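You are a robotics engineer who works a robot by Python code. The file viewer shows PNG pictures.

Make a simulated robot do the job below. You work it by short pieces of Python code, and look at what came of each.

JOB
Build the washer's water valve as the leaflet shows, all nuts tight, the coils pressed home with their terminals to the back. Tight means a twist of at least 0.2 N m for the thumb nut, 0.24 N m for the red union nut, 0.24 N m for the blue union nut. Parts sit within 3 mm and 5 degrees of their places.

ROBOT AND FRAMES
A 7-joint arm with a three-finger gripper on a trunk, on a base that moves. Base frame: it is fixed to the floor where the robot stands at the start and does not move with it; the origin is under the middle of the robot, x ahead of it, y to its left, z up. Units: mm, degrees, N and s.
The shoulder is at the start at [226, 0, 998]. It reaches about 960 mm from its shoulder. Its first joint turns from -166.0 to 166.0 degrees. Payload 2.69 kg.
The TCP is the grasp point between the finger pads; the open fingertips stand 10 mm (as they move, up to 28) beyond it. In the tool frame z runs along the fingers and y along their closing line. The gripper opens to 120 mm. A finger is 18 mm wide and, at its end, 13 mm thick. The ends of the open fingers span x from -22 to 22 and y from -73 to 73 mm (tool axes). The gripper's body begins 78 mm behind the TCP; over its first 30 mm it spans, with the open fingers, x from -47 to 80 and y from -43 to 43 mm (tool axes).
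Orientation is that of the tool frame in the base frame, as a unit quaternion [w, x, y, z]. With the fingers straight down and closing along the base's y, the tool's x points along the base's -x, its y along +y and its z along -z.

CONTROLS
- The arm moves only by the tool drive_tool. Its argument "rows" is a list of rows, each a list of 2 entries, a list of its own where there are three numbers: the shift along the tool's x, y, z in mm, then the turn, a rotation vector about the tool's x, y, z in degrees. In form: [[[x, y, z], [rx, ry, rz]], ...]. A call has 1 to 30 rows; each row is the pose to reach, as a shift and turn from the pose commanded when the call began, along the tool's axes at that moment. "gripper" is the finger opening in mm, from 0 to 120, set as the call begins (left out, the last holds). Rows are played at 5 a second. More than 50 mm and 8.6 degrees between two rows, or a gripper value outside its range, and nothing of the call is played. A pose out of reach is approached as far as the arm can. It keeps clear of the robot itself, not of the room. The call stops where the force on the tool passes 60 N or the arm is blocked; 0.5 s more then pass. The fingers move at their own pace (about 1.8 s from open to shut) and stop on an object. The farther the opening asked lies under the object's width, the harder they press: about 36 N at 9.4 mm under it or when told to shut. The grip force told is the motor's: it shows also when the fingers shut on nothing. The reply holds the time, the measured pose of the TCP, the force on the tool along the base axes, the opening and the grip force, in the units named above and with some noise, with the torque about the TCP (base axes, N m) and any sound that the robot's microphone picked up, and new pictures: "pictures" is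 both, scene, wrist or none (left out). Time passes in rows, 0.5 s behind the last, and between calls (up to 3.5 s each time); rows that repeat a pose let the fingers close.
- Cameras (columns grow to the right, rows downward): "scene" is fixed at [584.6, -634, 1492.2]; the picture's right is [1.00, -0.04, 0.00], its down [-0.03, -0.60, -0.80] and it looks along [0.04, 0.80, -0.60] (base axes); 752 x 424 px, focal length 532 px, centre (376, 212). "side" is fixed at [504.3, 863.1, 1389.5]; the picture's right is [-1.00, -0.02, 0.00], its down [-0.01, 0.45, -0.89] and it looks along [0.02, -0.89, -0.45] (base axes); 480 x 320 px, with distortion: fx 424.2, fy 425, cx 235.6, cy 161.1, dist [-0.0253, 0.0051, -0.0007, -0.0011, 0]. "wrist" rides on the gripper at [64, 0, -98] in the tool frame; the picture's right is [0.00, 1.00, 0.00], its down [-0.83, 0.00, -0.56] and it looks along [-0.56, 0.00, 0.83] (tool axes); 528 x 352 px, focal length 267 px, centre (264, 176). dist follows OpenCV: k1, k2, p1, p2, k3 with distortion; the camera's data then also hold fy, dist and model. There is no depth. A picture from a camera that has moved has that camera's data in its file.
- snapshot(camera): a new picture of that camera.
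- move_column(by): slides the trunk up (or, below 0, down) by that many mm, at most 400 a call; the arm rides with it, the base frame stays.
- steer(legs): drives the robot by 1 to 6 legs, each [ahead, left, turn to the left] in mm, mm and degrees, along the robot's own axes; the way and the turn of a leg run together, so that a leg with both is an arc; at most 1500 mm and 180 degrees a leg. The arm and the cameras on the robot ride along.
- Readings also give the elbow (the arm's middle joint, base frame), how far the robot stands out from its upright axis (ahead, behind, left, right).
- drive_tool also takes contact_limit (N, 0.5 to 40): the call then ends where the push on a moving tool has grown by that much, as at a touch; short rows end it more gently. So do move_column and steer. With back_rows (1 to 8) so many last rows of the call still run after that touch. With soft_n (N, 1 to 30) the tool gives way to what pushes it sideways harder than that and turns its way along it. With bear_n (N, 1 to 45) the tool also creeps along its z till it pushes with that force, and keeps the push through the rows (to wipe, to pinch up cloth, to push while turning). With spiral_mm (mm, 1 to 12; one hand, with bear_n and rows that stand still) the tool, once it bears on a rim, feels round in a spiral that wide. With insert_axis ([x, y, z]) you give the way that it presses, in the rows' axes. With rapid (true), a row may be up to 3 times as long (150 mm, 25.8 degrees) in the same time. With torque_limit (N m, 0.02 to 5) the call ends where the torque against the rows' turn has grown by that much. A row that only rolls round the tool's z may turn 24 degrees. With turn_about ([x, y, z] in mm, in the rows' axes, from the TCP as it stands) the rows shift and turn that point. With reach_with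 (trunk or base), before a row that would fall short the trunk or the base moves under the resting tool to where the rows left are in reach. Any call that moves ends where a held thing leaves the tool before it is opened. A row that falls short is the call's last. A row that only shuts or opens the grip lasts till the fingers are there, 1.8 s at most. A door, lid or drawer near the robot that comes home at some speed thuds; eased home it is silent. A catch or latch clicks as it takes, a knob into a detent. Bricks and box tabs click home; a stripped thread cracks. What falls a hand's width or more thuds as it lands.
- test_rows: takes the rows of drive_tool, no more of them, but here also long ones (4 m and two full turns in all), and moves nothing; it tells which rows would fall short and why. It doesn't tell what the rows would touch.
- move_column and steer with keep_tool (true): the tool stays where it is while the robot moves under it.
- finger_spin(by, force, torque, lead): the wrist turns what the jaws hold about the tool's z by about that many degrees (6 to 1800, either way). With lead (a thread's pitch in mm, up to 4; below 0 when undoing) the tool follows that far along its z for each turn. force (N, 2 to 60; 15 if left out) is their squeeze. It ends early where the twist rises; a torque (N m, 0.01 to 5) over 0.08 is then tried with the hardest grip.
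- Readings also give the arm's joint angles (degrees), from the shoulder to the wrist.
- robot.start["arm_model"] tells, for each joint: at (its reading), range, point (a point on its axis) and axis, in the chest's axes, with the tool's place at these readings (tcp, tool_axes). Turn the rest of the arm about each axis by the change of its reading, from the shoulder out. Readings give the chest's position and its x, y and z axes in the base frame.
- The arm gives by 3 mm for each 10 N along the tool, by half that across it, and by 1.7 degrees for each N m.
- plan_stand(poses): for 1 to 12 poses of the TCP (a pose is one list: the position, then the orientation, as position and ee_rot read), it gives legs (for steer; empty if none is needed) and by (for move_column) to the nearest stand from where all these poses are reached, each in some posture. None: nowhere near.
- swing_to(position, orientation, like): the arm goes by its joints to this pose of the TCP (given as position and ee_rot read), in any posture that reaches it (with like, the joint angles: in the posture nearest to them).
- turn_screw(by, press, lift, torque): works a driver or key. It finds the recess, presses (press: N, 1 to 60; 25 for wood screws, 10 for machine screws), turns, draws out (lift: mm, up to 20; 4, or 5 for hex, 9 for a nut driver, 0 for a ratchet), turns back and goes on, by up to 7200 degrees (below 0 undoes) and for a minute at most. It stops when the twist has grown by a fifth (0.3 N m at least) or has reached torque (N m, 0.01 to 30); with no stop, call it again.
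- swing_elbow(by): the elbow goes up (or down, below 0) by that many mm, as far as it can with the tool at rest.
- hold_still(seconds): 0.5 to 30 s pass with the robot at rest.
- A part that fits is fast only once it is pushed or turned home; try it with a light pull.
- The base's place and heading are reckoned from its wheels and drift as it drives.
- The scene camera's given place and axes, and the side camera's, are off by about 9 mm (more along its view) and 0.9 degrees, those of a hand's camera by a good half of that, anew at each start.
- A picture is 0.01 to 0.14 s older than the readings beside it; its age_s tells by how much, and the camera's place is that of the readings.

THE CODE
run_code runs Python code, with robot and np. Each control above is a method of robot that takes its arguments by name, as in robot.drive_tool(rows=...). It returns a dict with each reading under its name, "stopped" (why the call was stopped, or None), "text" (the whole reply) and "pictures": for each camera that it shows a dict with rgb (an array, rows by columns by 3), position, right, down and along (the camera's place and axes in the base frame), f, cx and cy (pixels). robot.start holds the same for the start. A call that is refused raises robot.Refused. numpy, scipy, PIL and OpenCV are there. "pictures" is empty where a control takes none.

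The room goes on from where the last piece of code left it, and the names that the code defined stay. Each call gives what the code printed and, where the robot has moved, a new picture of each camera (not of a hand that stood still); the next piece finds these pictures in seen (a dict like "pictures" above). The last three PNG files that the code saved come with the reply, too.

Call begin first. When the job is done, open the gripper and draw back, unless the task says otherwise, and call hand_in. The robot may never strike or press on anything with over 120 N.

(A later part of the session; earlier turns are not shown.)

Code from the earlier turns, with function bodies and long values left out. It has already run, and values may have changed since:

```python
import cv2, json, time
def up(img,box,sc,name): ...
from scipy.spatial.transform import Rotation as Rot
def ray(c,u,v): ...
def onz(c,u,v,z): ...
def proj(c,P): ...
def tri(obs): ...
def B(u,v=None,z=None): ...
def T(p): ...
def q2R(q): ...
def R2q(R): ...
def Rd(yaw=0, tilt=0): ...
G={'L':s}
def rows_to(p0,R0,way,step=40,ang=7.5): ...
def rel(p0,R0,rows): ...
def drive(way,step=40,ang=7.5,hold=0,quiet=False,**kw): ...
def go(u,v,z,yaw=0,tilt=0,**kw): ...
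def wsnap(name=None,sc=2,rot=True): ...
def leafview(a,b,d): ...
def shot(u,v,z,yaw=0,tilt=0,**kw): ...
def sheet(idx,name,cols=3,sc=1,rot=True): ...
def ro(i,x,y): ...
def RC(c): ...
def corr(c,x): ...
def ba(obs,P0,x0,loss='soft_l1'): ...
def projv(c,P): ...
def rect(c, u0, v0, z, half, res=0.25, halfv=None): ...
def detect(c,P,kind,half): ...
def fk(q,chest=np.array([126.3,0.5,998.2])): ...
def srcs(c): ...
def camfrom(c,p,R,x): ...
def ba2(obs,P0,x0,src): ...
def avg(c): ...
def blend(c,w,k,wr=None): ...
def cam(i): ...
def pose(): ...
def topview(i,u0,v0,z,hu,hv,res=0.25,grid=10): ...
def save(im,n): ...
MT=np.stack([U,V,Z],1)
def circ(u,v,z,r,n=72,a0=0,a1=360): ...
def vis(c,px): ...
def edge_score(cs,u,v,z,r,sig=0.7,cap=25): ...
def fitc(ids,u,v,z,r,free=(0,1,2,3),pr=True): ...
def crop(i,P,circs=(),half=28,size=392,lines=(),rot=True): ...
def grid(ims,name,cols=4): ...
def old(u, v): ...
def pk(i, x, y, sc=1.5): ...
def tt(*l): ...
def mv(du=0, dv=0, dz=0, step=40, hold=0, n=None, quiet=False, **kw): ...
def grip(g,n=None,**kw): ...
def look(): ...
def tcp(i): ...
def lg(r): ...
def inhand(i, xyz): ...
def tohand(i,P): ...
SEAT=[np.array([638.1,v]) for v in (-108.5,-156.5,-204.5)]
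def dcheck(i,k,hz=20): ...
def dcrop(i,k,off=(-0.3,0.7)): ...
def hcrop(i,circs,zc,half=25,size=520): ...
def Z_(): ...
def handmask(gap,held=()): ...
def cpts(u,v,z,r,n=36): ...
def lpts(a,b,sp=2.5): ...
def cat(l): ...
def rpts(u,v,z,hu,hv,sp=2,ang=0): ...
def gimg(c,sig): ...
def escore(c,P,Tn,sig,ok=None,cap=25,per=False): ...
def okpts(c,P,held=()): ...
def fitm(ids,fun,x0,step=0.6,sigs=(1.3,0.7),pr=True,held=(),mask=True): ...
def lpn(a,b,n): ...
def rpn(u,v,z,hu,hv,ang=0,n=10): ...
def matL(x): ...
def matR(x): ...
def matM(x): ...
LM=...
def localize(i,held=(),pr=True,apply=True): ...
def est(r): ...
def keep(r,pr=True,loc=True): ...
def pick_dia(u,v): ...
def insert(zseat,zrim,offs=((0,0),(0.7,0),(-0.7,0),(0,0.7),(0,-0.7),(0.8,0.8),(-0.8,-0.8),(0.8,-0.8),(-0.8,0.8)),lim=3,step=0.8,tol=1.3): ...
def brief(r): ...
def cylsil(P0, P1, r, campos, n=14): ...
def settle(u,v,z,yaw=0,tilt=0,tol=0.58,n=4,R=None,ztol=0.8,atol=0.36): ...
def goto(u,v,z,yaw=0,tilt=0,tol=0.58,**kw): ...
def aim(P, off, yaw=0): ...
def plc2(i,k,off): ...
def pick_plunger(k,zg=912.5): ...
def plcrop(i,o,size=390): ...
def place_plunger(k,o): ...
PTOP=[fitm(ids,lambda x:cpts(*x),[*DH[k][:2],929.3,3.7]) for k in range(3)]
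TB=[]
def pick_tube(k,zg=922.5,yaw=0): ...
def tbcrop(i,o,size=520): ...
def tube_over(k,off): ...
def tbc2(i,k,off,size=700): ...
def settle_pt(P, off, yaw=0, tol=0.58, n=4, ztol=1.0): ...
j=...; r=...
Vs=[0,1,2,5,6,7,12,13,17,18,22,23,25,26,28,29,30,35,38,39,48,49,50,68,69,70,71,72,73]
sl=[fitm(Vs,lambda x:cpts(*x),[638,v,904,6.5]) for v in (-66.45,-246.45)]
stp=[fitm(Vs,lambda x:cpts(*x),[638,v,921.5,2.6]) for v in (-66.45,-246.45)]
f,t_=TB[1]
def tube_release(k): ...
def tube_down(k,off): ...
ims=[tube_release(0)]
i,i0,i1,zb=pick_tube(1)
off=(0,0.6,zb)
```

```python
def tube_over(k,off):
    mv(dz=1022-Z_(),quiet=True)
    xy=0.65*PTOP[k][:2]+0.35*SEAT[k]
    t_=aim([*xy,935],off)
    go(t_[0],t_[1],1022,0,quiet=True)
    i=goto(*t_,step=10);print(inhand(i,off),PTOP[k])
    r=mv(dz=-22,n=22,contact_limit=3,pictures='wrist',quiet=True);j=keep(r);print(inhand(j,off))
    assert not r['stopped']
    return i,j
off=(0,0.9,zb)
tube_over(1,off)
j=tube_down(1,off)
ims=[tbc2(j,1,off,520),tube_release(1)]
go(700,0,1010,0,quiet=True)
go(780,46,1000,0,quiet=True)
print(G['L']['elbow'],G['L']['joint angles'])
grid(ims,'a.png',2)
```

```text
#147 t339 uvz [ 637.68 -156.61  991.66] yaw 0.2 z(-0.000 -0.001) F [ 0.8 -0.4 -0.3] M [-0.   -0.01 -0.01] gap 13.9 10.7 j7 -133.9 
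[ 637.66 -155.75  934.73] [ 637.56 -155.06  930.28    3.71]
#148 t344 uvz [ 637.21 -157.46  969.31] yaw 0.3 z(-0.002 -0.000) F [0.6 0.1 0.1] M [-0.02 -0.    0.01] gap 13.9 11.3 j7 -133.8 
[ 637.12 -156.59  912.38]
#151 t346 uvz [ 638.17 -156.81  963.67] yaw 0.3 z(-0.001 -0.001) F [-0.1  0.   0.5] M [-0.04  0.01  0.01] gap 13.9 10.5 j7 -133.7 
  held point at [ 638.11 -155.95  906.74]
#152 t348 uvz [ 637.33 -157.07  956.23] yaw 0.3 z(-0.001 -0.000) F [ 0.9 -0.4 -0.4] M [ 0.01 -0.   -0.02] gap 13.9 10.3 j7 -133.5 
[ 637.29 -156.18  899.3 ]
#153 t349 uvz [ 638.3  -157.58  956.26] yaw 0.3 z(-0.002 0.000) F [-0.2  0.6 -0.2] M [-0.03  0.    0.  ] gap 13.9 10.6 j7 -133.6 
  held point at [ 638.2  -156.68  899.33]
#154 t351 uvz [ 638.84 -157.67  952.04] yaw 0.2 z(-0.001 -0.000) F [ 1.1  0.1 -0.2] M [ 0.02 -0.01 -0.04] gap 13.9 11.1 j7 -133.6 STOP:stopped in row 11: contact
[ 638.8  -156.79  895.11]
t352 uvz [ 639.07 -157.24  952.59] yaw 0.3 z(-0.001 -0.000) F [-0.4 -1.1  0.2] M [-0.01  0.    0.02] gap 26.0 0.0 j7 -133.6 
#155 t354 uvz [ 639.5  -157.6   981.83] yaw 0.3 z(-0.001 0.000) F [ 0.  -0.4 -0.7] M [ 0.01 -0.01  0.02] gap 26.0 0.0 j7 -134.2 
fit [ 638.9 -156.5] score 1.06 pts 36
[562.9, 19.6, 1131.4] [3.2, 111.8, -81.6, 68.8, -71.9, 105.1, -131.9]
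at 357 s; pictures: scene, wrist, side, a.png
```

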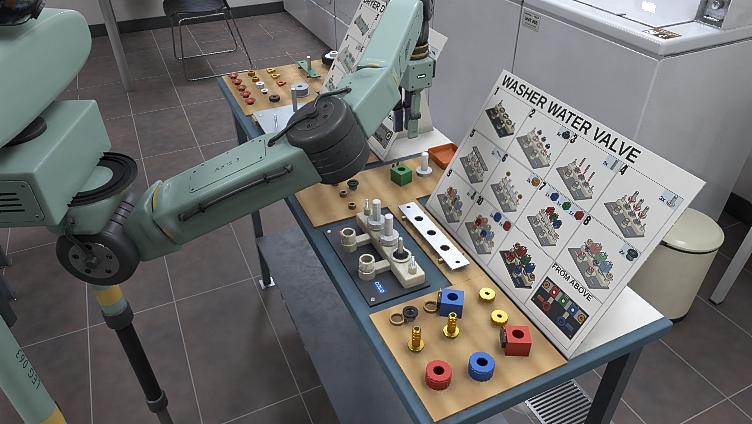

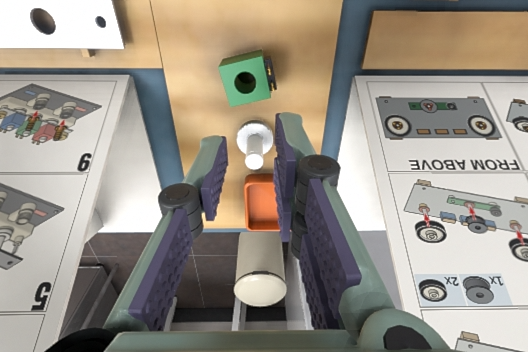

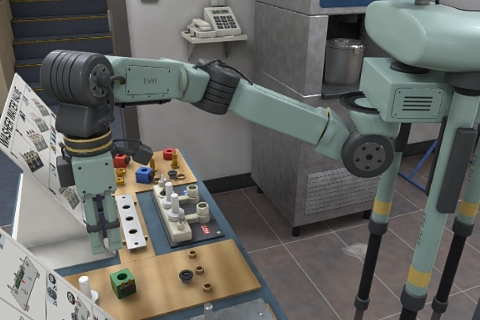

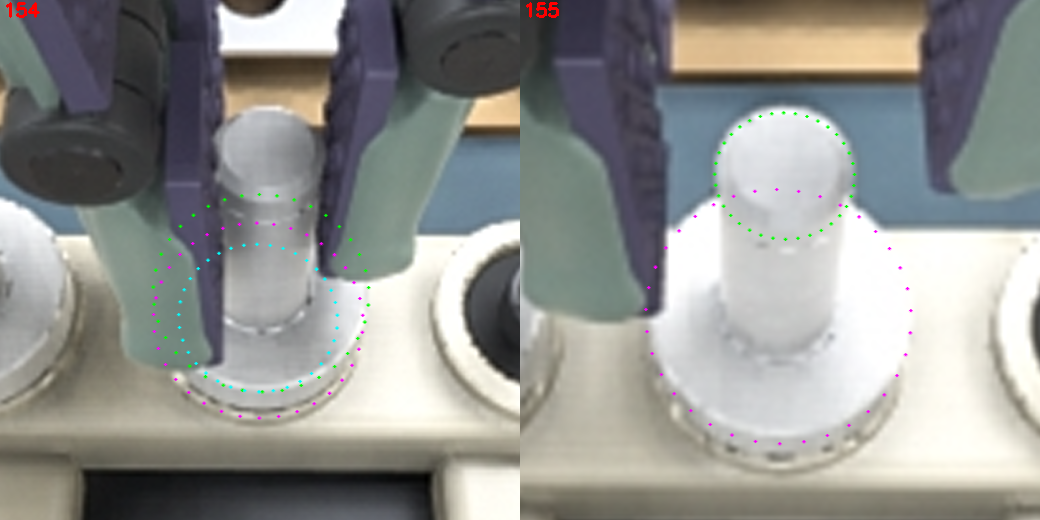

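```python
i=look()
print(T(onz(cam(i),132,76,861)),T(onz(cam(i),354,76,861)))
a=fitm([i],lambda x:cat([cpts(x[0],x[1],914.6,7.65),cpts(x[0],x[1],874.6,17.55,60)]),TB[2][0][:2])
i,i0,i1,zb=pick_tube(2)
print(G['L']['elbow'])
off=(0,0.9,zb)
grid([tbcrop(k,off) for k in (i,i0,i1)],'a.png',3)
```

```text
#156 t357 uvz [ 781.28   44.74 1002.54] yaw 0.1 z(0.003 0.004) F [ 0.8  0.  -0.7] M [0.01 0.01 0.02] gap 26.0 0.0 j7 -131.8 
[770.39 -61.55 861.  ] [769.71 134.72 861.  ]
fit [825.29  45.71] score 1.42 pts 82
#159 t360 uvz [825.31  46.25 951.84] yaw 0.1 z(-0.002 0.004) F [-0.7 -0.2 -1. ] M [-0.02 -0.    0.01] gap 29.9 0.1 j7 -137.4 
fit [825.14  45.86] score 1.05 pts 86
#163 t363 uvz [824.8   45.46 921.78] yaw 0.1 z(-0.002 0.004) F [-0.3 -1.2  0.8] M [-0.   -0.01  0.03] gap 29.9 0.1 j7 -136.1 
t365 uvz [824.74  45.93 922.23] yaw 0.1 z(-0.002 0.004) F [-1.3  0.3 -0.4] M [-0.03  0.    0.  ] gap 13.6 10.8 j7 -136.1 
#164 t365 uvz [824.82  45.5  921.78] yaw 0.1 z(-0.001 0.004) F [-1.3  0.3 -0.4] M [-0.03  0.    0.  ] gap 13.6 10.8 j7 -136.1 
t366 uvz [823.83  45.69 938.79] yaw 0.0 z(0.000 0.005) F [-0.6  0.8 -0.3] M [ 0.01  0.01 -0.02] gap 13.6 11.2 j7 -136.5 
bottom in hand [-0.5   0.2  56.08]
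[570.9, 37.7, 1097.8]
at 366 s; pictures: scene, wrist, side, a.png
```

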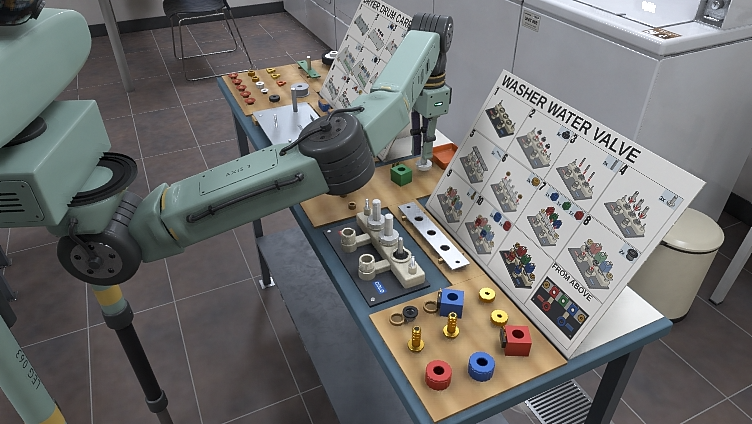

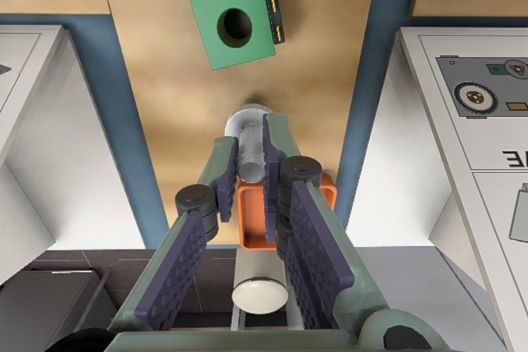

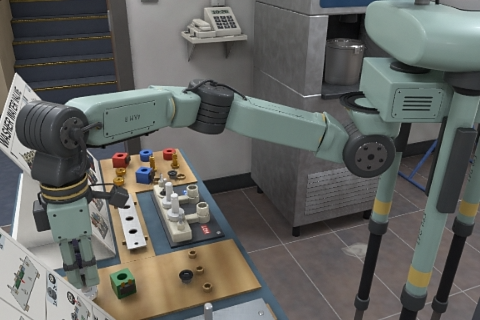

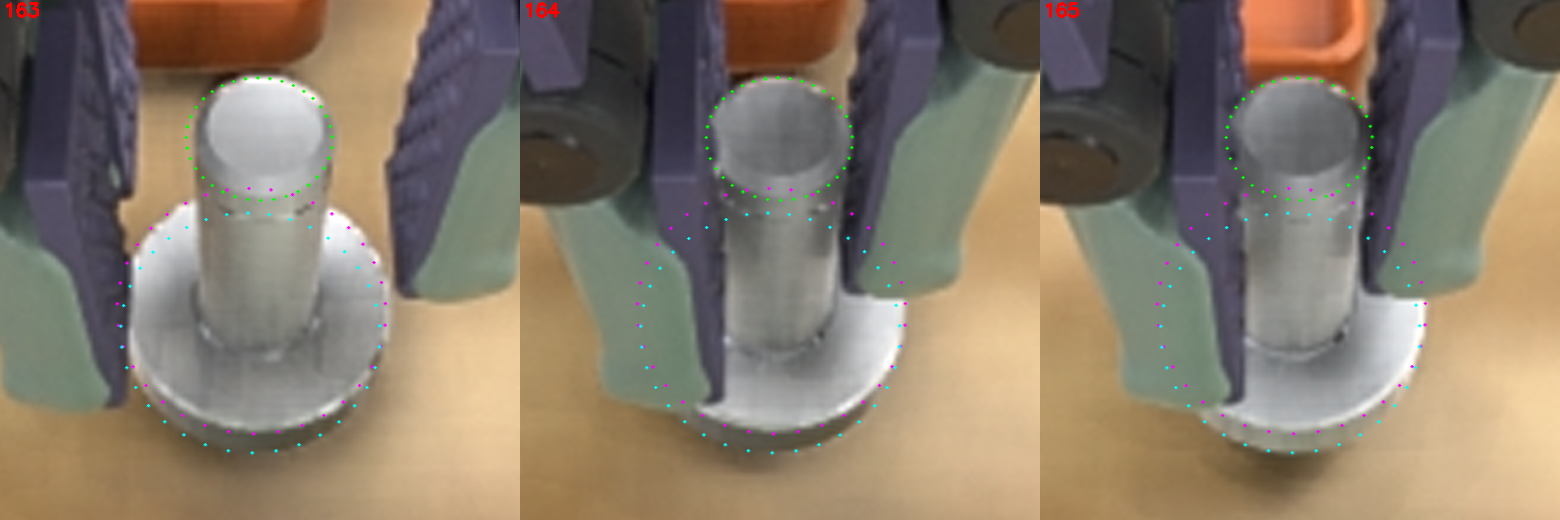

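```python
off=(-0.2,0.8,zb)
mv(dz=45,quiet=True)
go(690,40,1015,0,quiet=True)
tube_over(2,off)
j=tube_down(2,off)
ims=[tbc2(j,2,off,520),tube_release(2)]
grip(80,8)
def survey_valve(z=1005):
    ids=[]
    for a in [(638,-190,z,-90,0),(650,-156,z,-180,0),(638,-120,z,-270,0),(638,-110,z,-135,0),(625,-156,z,0,0)]:
        ids.append(keep(go(*a,hold=2,pictures='wrist',quiet=True),False))
    return ids
ids=survey_valve()
TT=[fitm(ids,lambda x:cpts(*x),[*SEAT[k],943.6,7.6]) for k in range(3)]
ims+=[crop(i,[638,-156.5,920],TT,75,520) for i in ids[:4]]
grid(ims,'a.png',3)
```

```text
#167 t373 uvz [ 637.15 -205.    991.69] yaw 0.2 z(-0.001 -0.005) F [ 0.2 -0.5  0.7] M [-0.01 -0.02 -0.03] gap 13.6 10.4 j7 -141.5 
[ 637.31 -204.45  935.6 ] [ 637.06 -204.22  929.36    3.31]
#168 t377 uvz [ 637.28 -205.03  970.69] yaw 0.2 z(-0.000 -0.004) F [-0.3 -1.1  0.3] M [-0.01 -0.04  0.01] gap 13.6 10.7 j7 -141.2 
[ 637.46 -204.48  914.6 ]
#169 t379 uvz [ 637.75 -205.31  961.42] yaw 0.2 z(-0.001 -0.004) F [-0.5 -0.  -0.6] M [0.02 0.   0.  ] gap 13.6 10.2 j7 -141.0 
  held point at [ 637.9  -204.76  905.33]
#170 t381 uvz [ 638.28 -204.34  954.59] yaw 0.2 z(-0.000 -0.004) F [ 0.3 -0.6  0. ] M [-0.02 -0.01  0.  ] gap 13.6 10.7 j7 -140.7 
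[ 638.45 -203.78  898.51]
#171 t382 uvz [ 637.79 -205.43  954.56] yaw 0.3 z(-0.001 -0.005) F [ 0.8 -0.4 -0.7] M [ 0.05 -0.01 -0.02] gap 13.6 10.9 j7 -140.9 
  held point at [ 637.93 -204.91  898.48]
#172 t384 uvz [ 637.65 -205.66  950.95] yaw 0.2 z(0.000 -0.004) F [-0.3 -0.6 -0.6] M [-0.04  0.01 -0.03] gap 13.6 11.0 j7 -140.8 STOP:stopped in row 8: contact
[ 637.85 -205.1   894.86]
t385 uvz [ 637.64 -205.33  950.7 ] yaw 0.2 z(0.000 -0.004) F [ 0.1 -0.4  0.6] M [-0.02 -0.03  0.05] gap 25.8 0.0 j7 -140.8 
#173 t386 uvz [ 637.99 -207.    980.23] yaw 0.2 z(-0.001 -0.004) F [ 0.3  1.2 -0.6] M [ 0.03 -0.    0.02] gap 25.8 0.1 j7 -141.7 
fit [ 638.06 -204.65] score 1.10 pts 34
t389 uvz [ 637.31 -207.31  993.5 ] yaw 0.2 z(0.003 0.002) F [0.8 0.4 0.1] M [ 0.01 -0.04  0.  ] gap 79.8 0.1 j7 -142.1 
fit [ 638.09 -107.73  944.19    7.55] score 0.98 pts 105
fit [ 638.59 -156.45  944.26    7.66] score 0.88 pts 180
fit [ 637.83 -204.58  944.22    7.6 ] score 0.81 pts 70
at 407 s; pictures: scene, wrist, side, a.png
```

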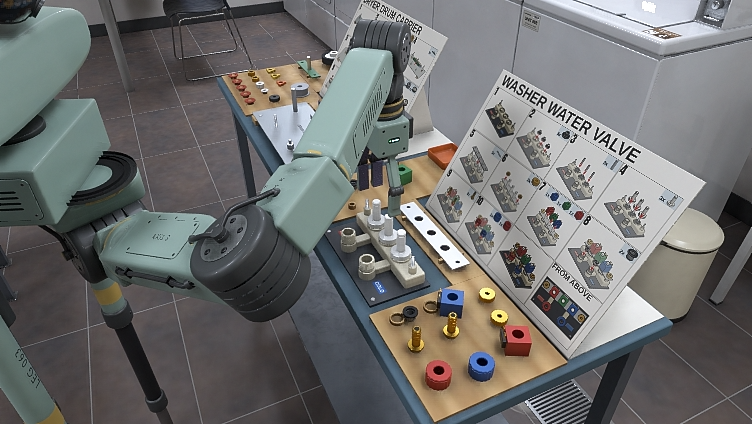

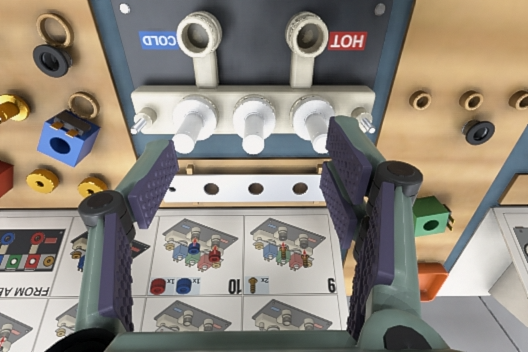

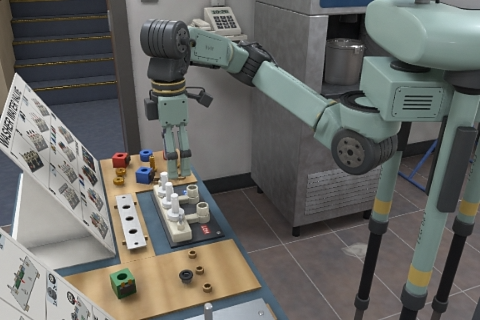

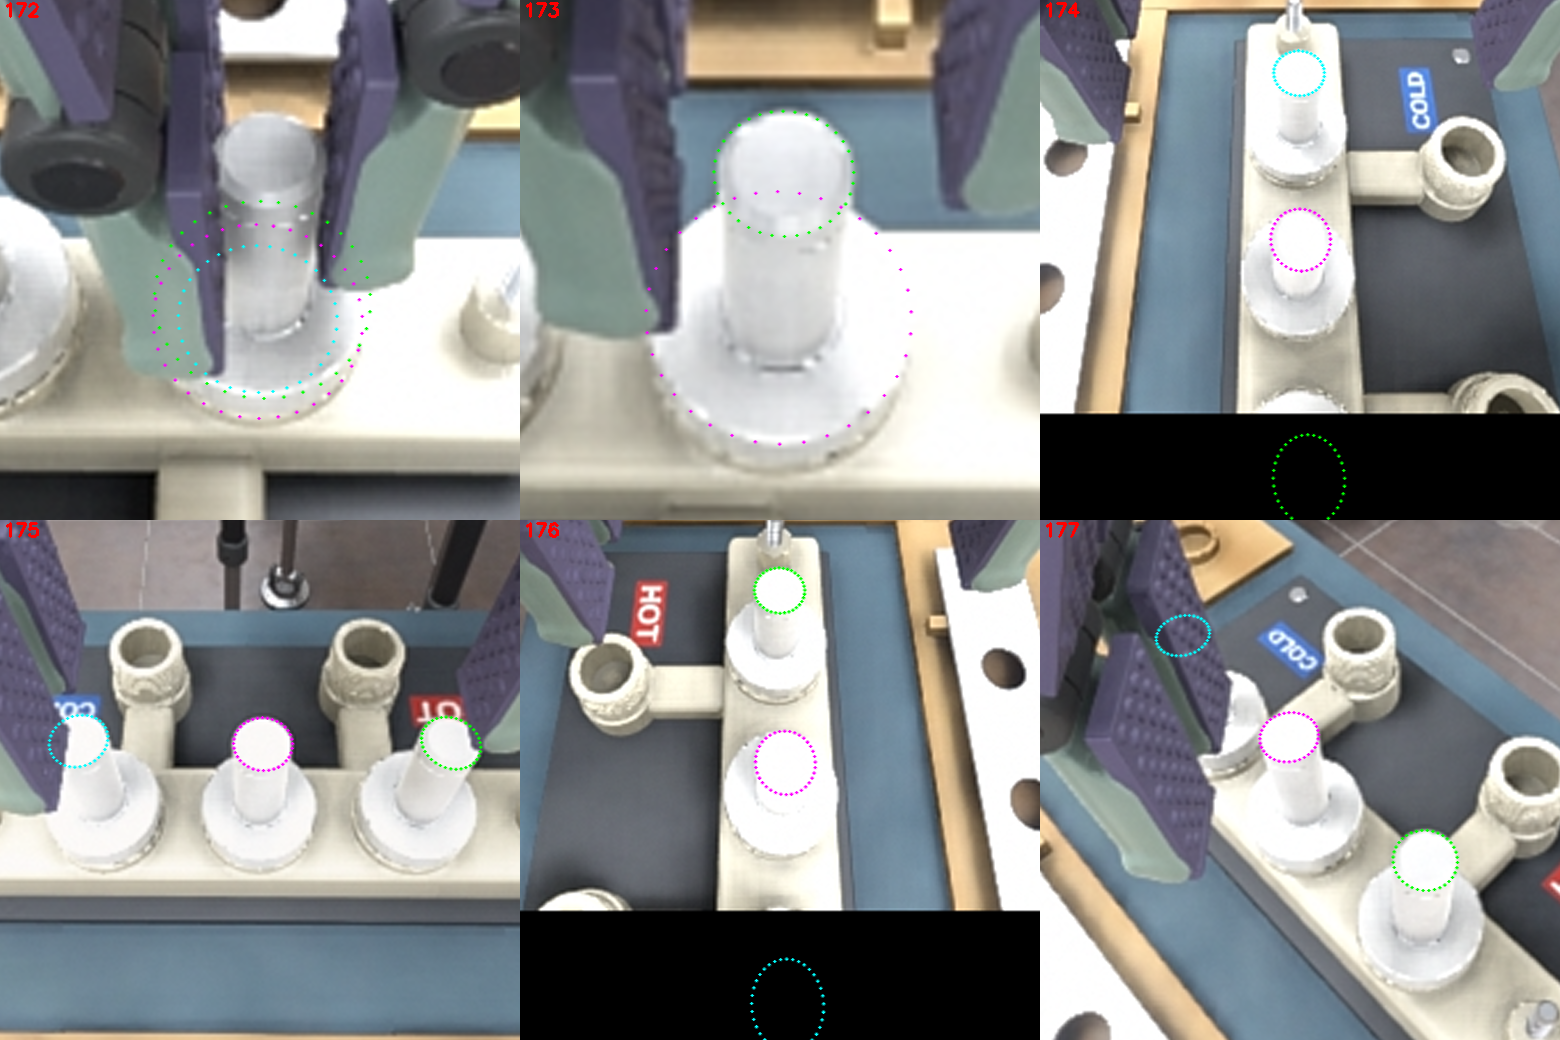

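```python
Pv=[0,1,2,6,7,12,13,14,21,22,23,25,26,28,29,30,35,38,39,49,50,68,69,71,73,174,176,178]
pr_=fitm(Pv,lambda x:cat([lpn((x[0]+s_*x[3],x[1]-x[4],x[2]),(x[0]+s_*x[3],x[1]+x[4],x[2]),50) for s_ in(1,-1)]+[lpn((x[0]-x[3],x[1]+s_*x[4],x[2]),(x[0]+x[3],x[1]+s_*x[4],x[2]),16) for s_ in(1,-1)]),[727,-156.5,877.7,16,102])
ph=[fitm(Pv,lambda x:cpts(*x),[727,v,877.7,r_]) for v,r_ in [(-66.5,3.4),(-108.45,8.1),(-156.45,8.1),(-204.45,8.1),(-246.5,3.4)]]
go(690,-156.5,1005,-90,quiet=True,gripper=48)
i=goto(727,-156.5,935,-90)
def boxl(u,v,z,hu,hv): return [(u+hu,v+hv,z),(u+hu,v-hv,z),(u-hu,v-hv,z),(u-hu,v+hv,z),(u+hu,v+hv,z)]
grid([crop(28,[715,-85,873],[],22,520,[boxl(*pr_),boxl(pr_[0],pr_[1],pr_[2]-3,*pr_[3:])]),crop(41,[715,-65,873],[],22,520,[boxl(*pr_),boxl(pr_[0],pr_[1],pr_[2]-3,*pr_[3:])]),crop(i,[727,-150,877],ph,60,520,[boxl(*pr_)])],'a.png',3)
```

```text
fit [ 726.83 -156.51  877.74   18.05  102.11] score 1.45 pts 2096
fit [727.06 -66.53 877.59   3.27] score 1.89 pts 380
fit [ 726.98 -108.54  877.64    8.16] score 1.89 pts 675
fit [ 726.93 -156.48  877.68    8.18] score 1.87 pts 848
fit [ 726.94 -204.48  877.66    8.09] score 1.85 pts 620
fit [ 726.88 -246.53  877.84    3.42] score 1.76 pts 560
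!! large loc shift [-0.52  0.15 -1.6   0.09  0.12  0.34]
#181 t412 uvz [ 727.16 -156.83  935.05] yaw -90.1 z(-0.000 0.005) F [-0.4  0.5 -0.4] M [0.01 0.02 0.  ] gap 47.5 0.0 j7 -52.9
at 412 s; pictures: scene, wrist, side, a.png
```

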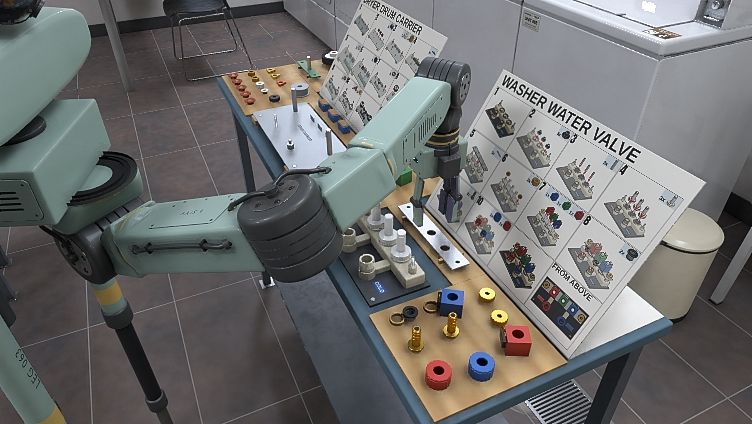

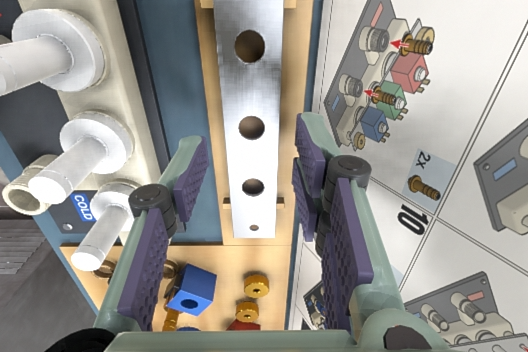

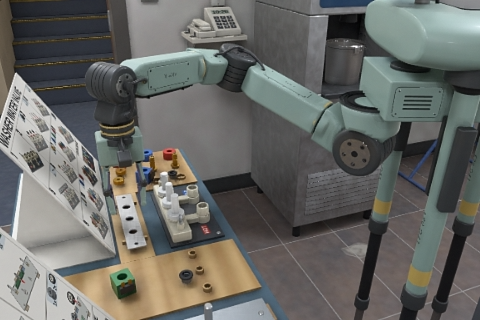

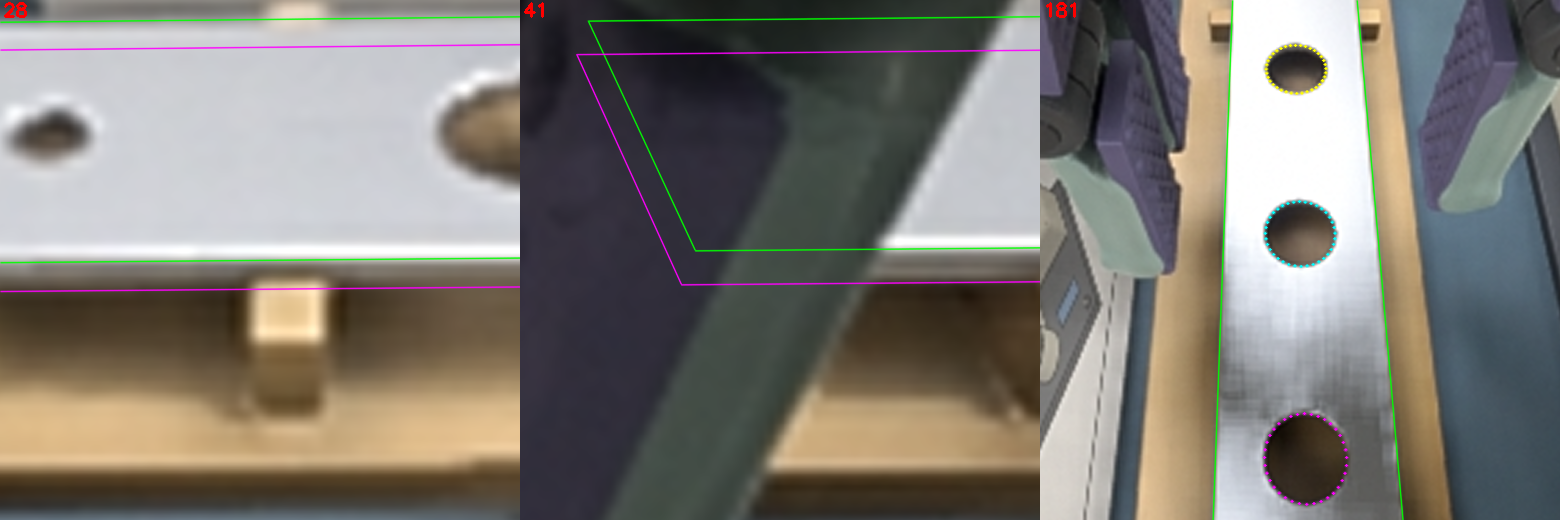

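```python
for k in range(5): LM.pop('ph%d'%k)
i=goto(726.95,-156.5,899.8,-90,step=6,contact_limit=4)
r=grip(30,4,pictures='wrist');i0=keep(r)
r=mv(dz=20,step=4,hold=2,pictures='wrist',contact_limit=8);i1=keep(r,loc=False)
HV=[-66.5,-108.5,-156.5,-204.5,-246.5];HR=[3.35,8.15,8.15,8.15,3.35]
def plate_model(i):
    # plate pose in the tool frame: x,y,z,yaw,pitch
    def f(x):
        c=cam(i);R=Rot.from_euler('zy',[x[3],x[4]],degrees=True).as_matrix();l=[]
        for k in (1,2,3,4): l.append(cpts(HV[k]+156.5,0,0,HR[k],36 if k<4 else 16))
        l+=[lpn((25,s_*18,0),(75,s_*18,0),25) for s_ in(1,-1)]+[lpn((-102,-16,0),(-102,16,0),12)]
        P,Tn=cat(l);P=P@R.T+x[:3];Tn=Tn@R.T
        return (P@c['Rt'].T+c['p'])@MT,Tn@c['Rt'].T@MT
    return f
x0=[*tohand(i0,[726.95,-156.5,877.7]),0,0];print(x0)
PH0=fitm([i0],plate_model(i0),x0,step=0.4);PH=fitm([i1],plate_model(i1),x0,step=0.4)
def drawpts(i,P,sc=3,col=(0,255,0)):
    c=cam(i);im=cv2.resize(np.ascontiguousarray(c['rgb'][::-1,::-1]),None,fx=sc,fy=sc,interpolation=cv2.INTER_CUBIC)
    for p in projv(c,P@MT.T):
        q=(np.array([527,351])-p+.5)*sc-.5;cv2.circle(im,tuple((q*8).round().astype(int).tolist()),8,col,-1,cv2.LINE_AA,3)
    return im
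save(drawpts(i1,plate_model(i1)(PH)[0]),'a.png')
```

```text
#186 t416 uvz [ 727.08 -156.02  899.97] yaw -90.1 z(-0.001 0.005) F [-0.6  0.2  0.5] M [ 0.03 -0.01  0.02] gap 47.5 0.0 j7 -51.9 
t418 uvz [ 727.41 -156.18  901.2 ] yaw -90.1 z(0.000 0.005) F [ 0.2 -0.6 -0.4] M [ 0.01 -0.01  0.  ] gap 36.1 21.9 j7 -51.9 
#187 t418 uvz [ 727.18 -156.07  900.15] yaw -90.1 z(0.000 0.005) F [ 0.2 -0.6 -0.4] M [ 0.01 -0.01  0.  ] gap 36.1 21.9 j7 -51.9 
t419 uvz [ 726.8  -155.1   920.32] yaw -90.0 z(-0.000 0.004) F [ 0.5  0.4 -0.6] M [-0.04 -0.    0.01] gap 36.1 22.1 j7 -52.3 
#188 t419 uvz [ 726.8  -155.1   920.32] yaw -90.0 z(-0.000 0.004) F [ 0.5  0.4 -0.6] M [-0.04 -0.    0.01] gap 36.1 22.1 j7 -52.3 
[np.float64(-0.5420369962249878), np.float64(-0.23320138128000586), np.float64(22.44878516093427), 0, 0]
fit [-0.04  0.05 22.25 -0.06 -0.41] score 1.54 pts 179
fit [ 0.02  0.05 22.27 -0.06 -0.47] score 1.44 pts 179
at 419 s; pictures: scene, wrist, side, a.png
```

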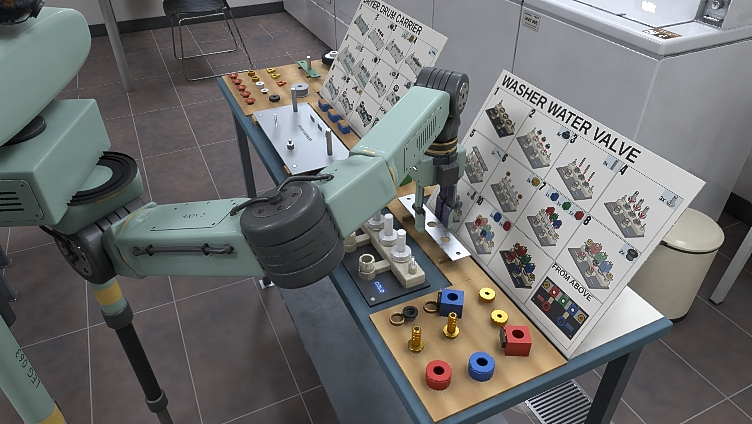

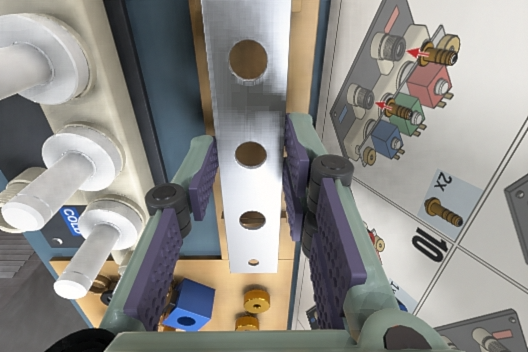

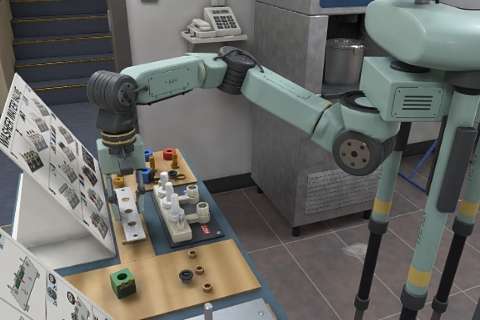

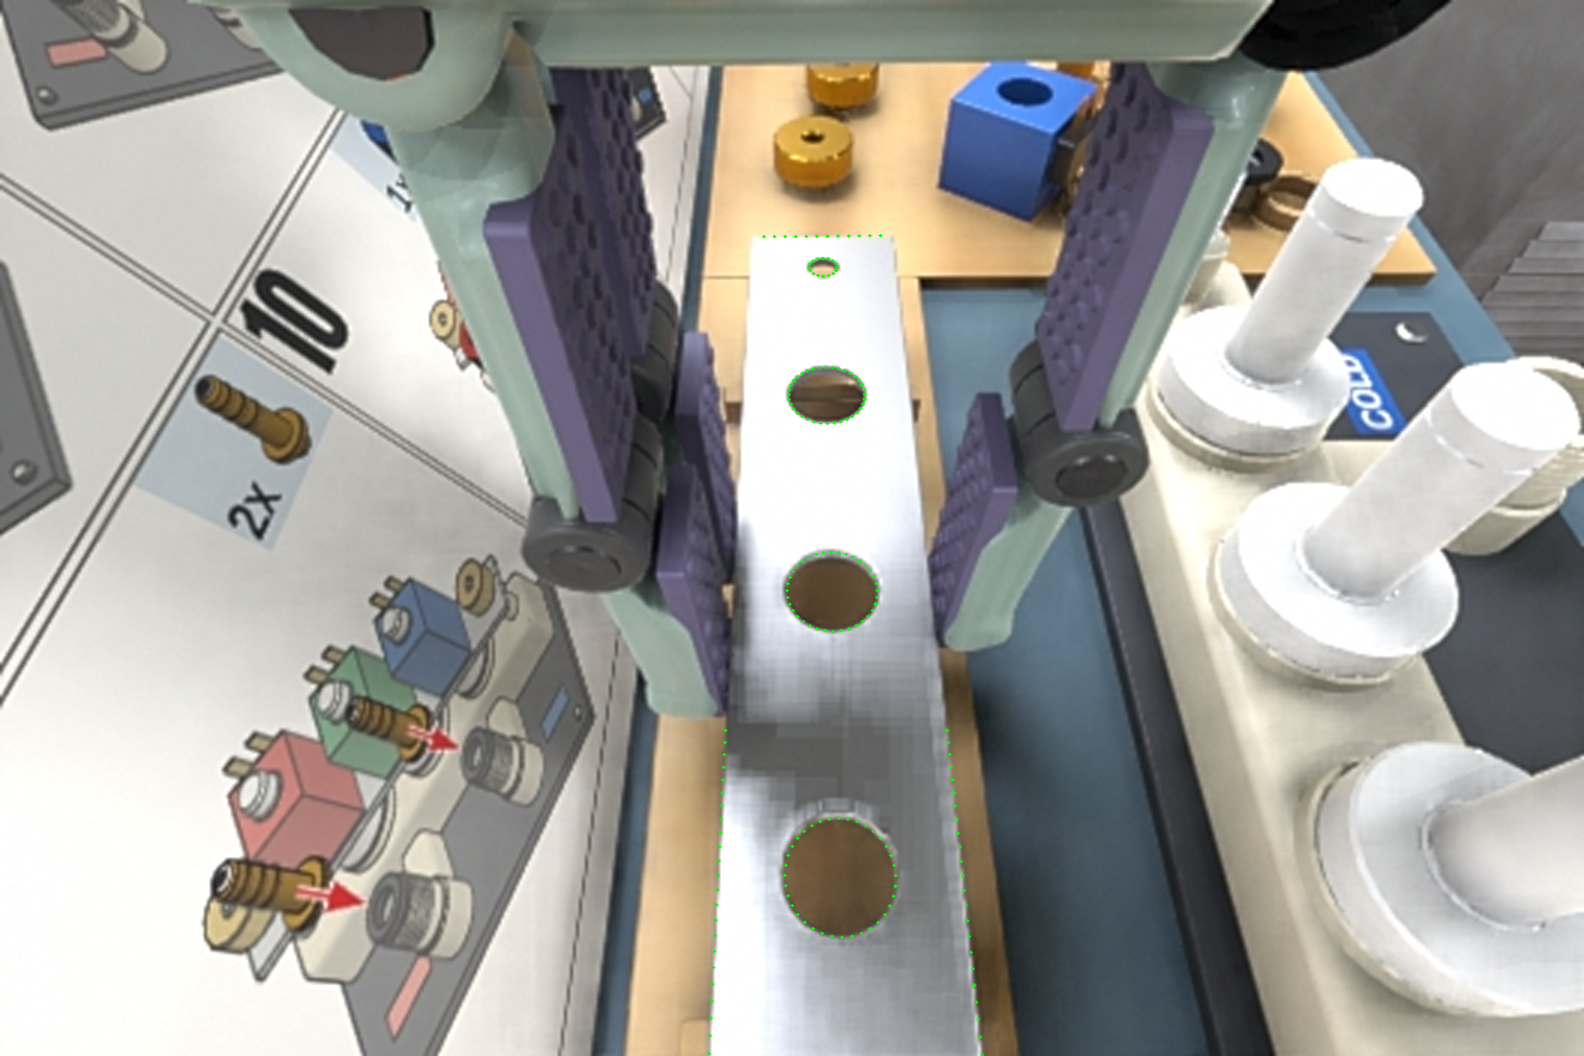

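```python
G['held']=tuple((x,0,21,26,20) for x in range(-96,100,12))
mv(dz=66,quiet=True)
p=T(pose()[0]);mv(638.15-p[0],-156.3-p[1],0,hold=1,quiet=True)
poff=(0,0.05,25)
mv(dz=-10,quiet=True)
i=settle_pt([638.15,-156.3,948.5],poff)
PHn=fitm([i],plate_model(i),PH,step=0.3)
P=np.vstack([plate_model(i)(PH)[0]])
im=drawpts(i,P);save(im,'a.png')
for k in range(5):
    R_=Rot.from_euler('zy',PH[3:],degrees=True).as_matrix();print(inhand(i,PH[:3]+R_@[HV[k]+156.5,0,0]))
```

```text
!! large loc shift [-0.04 -0.14 -1.81  0.17  0.03 -0.11]
#190 t423 uvz [ 638.6  -156.47  973.46] yaw -90.1 z(-0.000 0.005) F [ 0.  -0.5 -2.1] M [-0.01 -0.04  0.02] gap 36.1 21.6 j7 -46.9 
  held point at [ 638.65 -156.34  948.46]
fit [ 0.07 -0.02 21.89 -0.05 -0.3 ] score 1.14 pts 179
[638.69 -66.34 950.93]
[ 638.67 -108.34  951.05]
[ 638.65 -156.34  951.19]
[ 638.63 -204.34  951.33]
[ 638.61 -246.34  951.46]
at 423 s; pictures: scene, wrist, side, a.png
```

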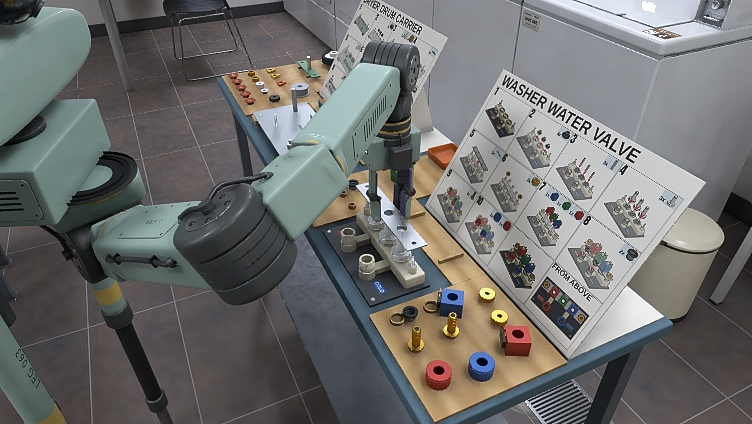

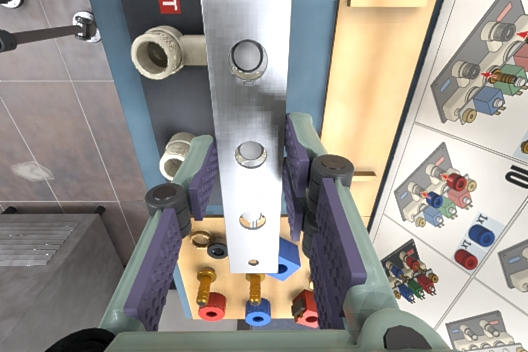

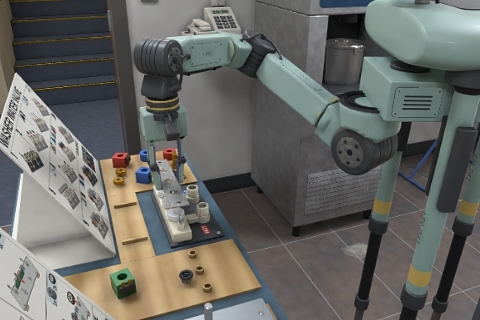

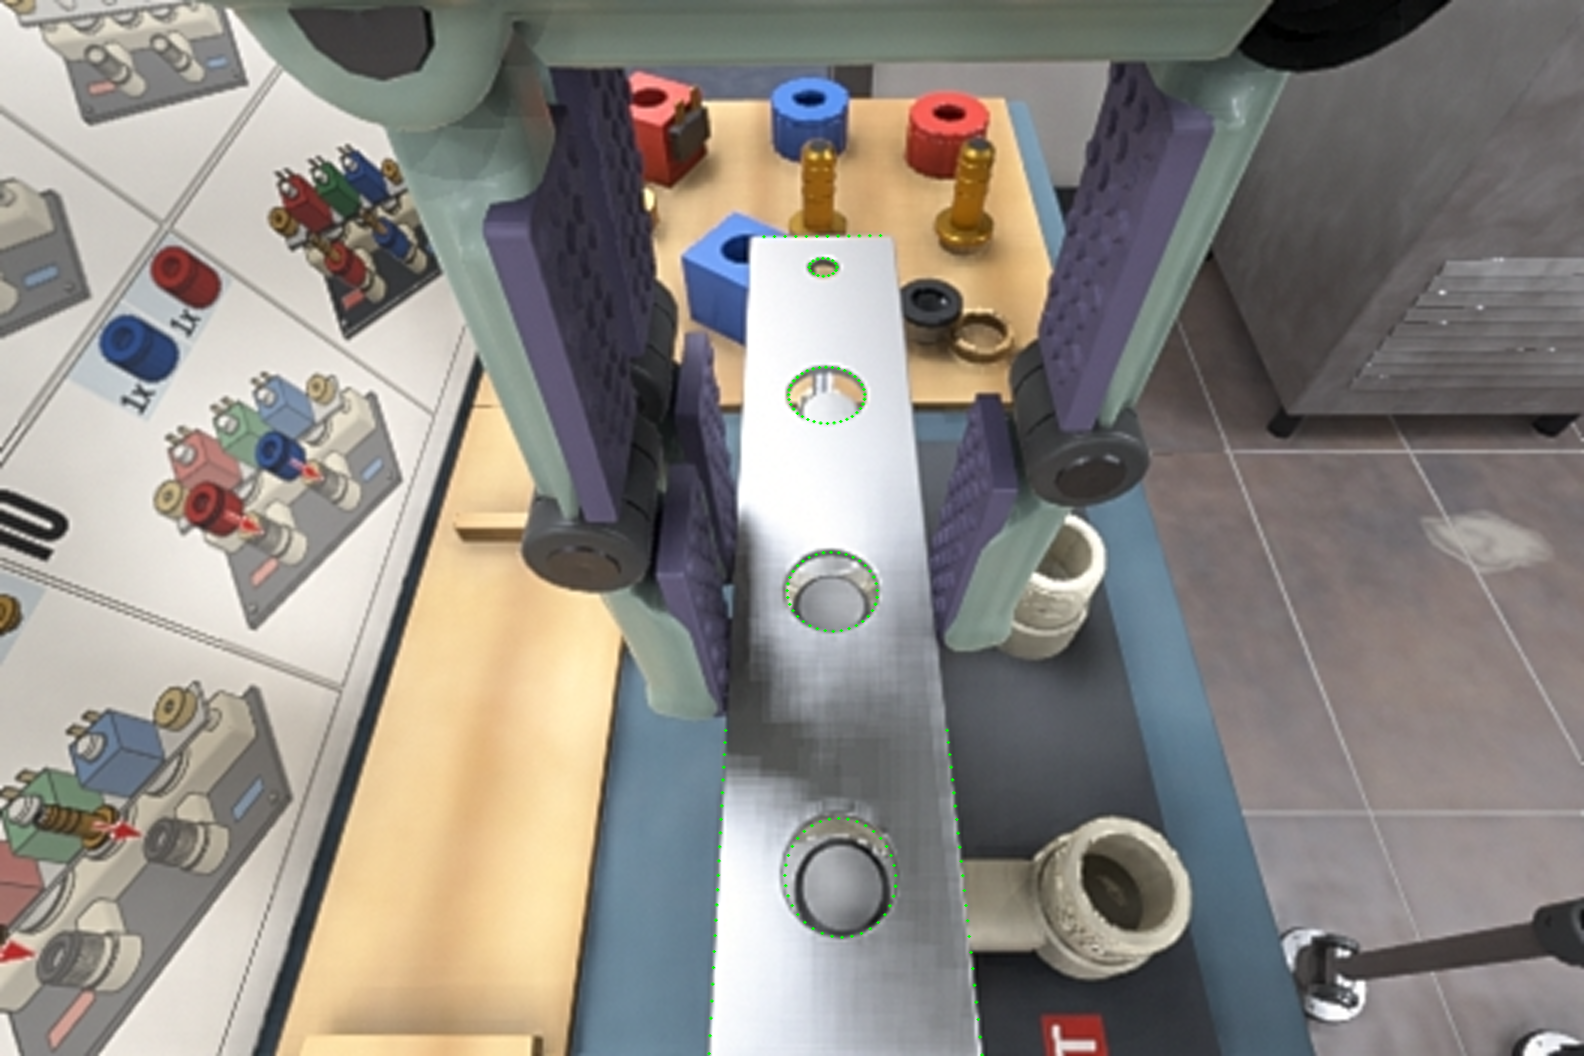

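```python
r=mv(dz=-11,n=16,contact_limit=3,pictures='wrist',quiet=True);j=keep(r);print(inhand(j,poff))
if not r['stopped']:
    r=mv(dz=-10,n=10,contact_limit=3,pictures='wrist',quiet=True);j=keep(r);print(inhand(j,poff))
save(drawpts(j,plate_model(j)(PH)[0],2),'a.png')
```

```text
!! large loc shift [ 0.24 -0.18 -1.5  -0.03 -0.06 -0.03]
#191 t427 uvz [ 638.77 -157.04  962.08] yaw -90.1 z(-0.002 0.004) F [-0.2  0.1 -1.5] M [-0.01  0.04  0.  ] gap 36.1 21.7 j7 -46.6 
[ 638.76 -156.93  937.08]
!! large loc shift [ 0.16  0.26 -1.29  0.03  0.02 -0.03]
#192 t429 uvz [ 638.77 -157.65  952.47] yaw -90.2 z(-0.001 0.004) F [-0.4  1.1 -2.4] M [-0.01 -0.02 -0.01] gap 36.1 21.8 j7 -46.4 
[ 638.8  -157.56  927.47]
at 429 s; pictures: scene, wrist, side, a.png
```

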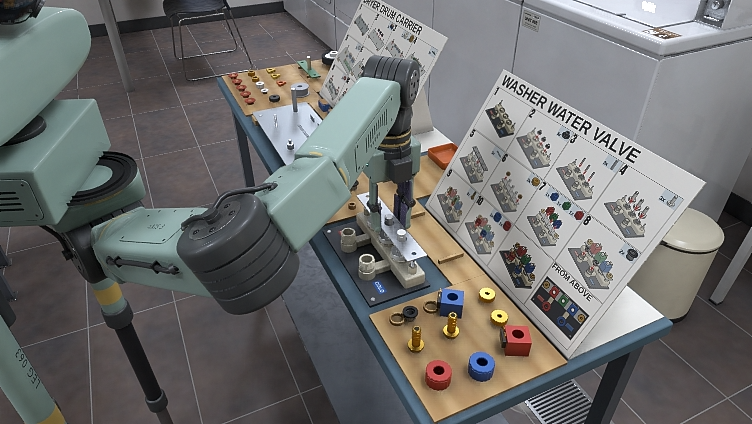

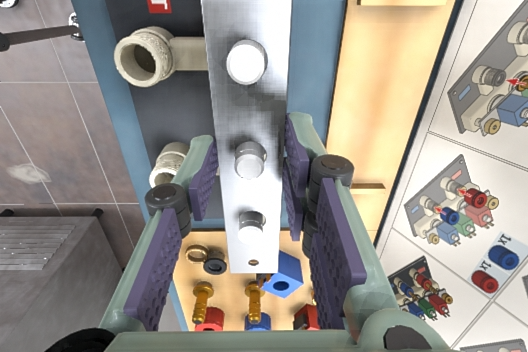

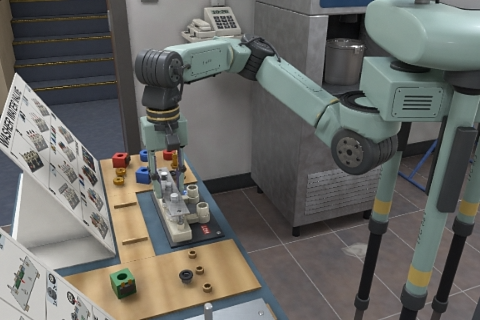

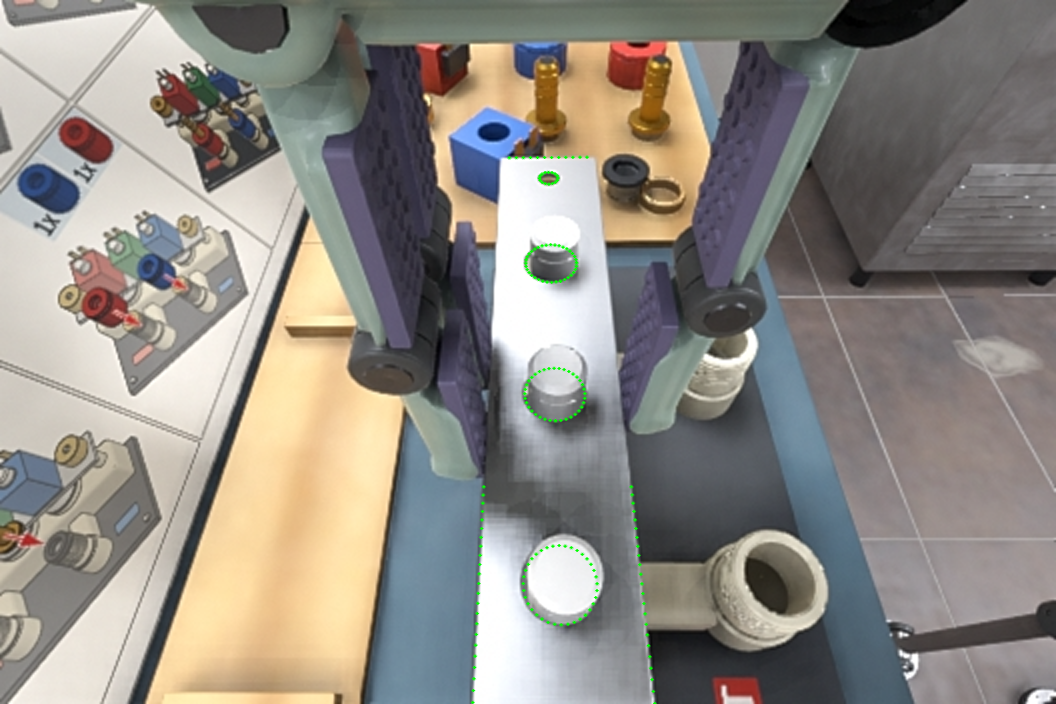

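```python
i=settle_pt([638.12,-156.4,926.5],poff)
r=mv(dz=-9,n=14,contact_limit=3,pictures='wrist',quiet=True);j=keep(r);print(inhand(j,poff))
save(drawpts(j,plate_model(j)(PH)[0],2),'a.png')
```

```text
!! large loc shift [ 0.17  0.01 -1.45 -0.02 -0.01 -0.08]
#194 t430 uvz [ 638.5  -156.25  951.66] yaw -90.1 z(-0.001 0.004) F [ 0.3 -0.4 -0.8] M [ 0.    0.01 -0.01] gap 36.1 21.8 j7 -46.2 
  held point at [ 638.52 -156.15  926.66]
!! large loc shift [ 0.25 -0.02 -1.73  0.01 -0.   -0.07]
#195 t434 uvz [ 638.92 -156.42  943.2 ] yaw -90.1 z(-0.001 0.004) F [-0.   0.2 -1.6] M [-0.01  0.    0.01] gap 36.1 21.9 j7 -46.0 
[ 638.95 -156.32  918.2 ]
at 434 s; pictures: scene, wrist, side, a.png
```

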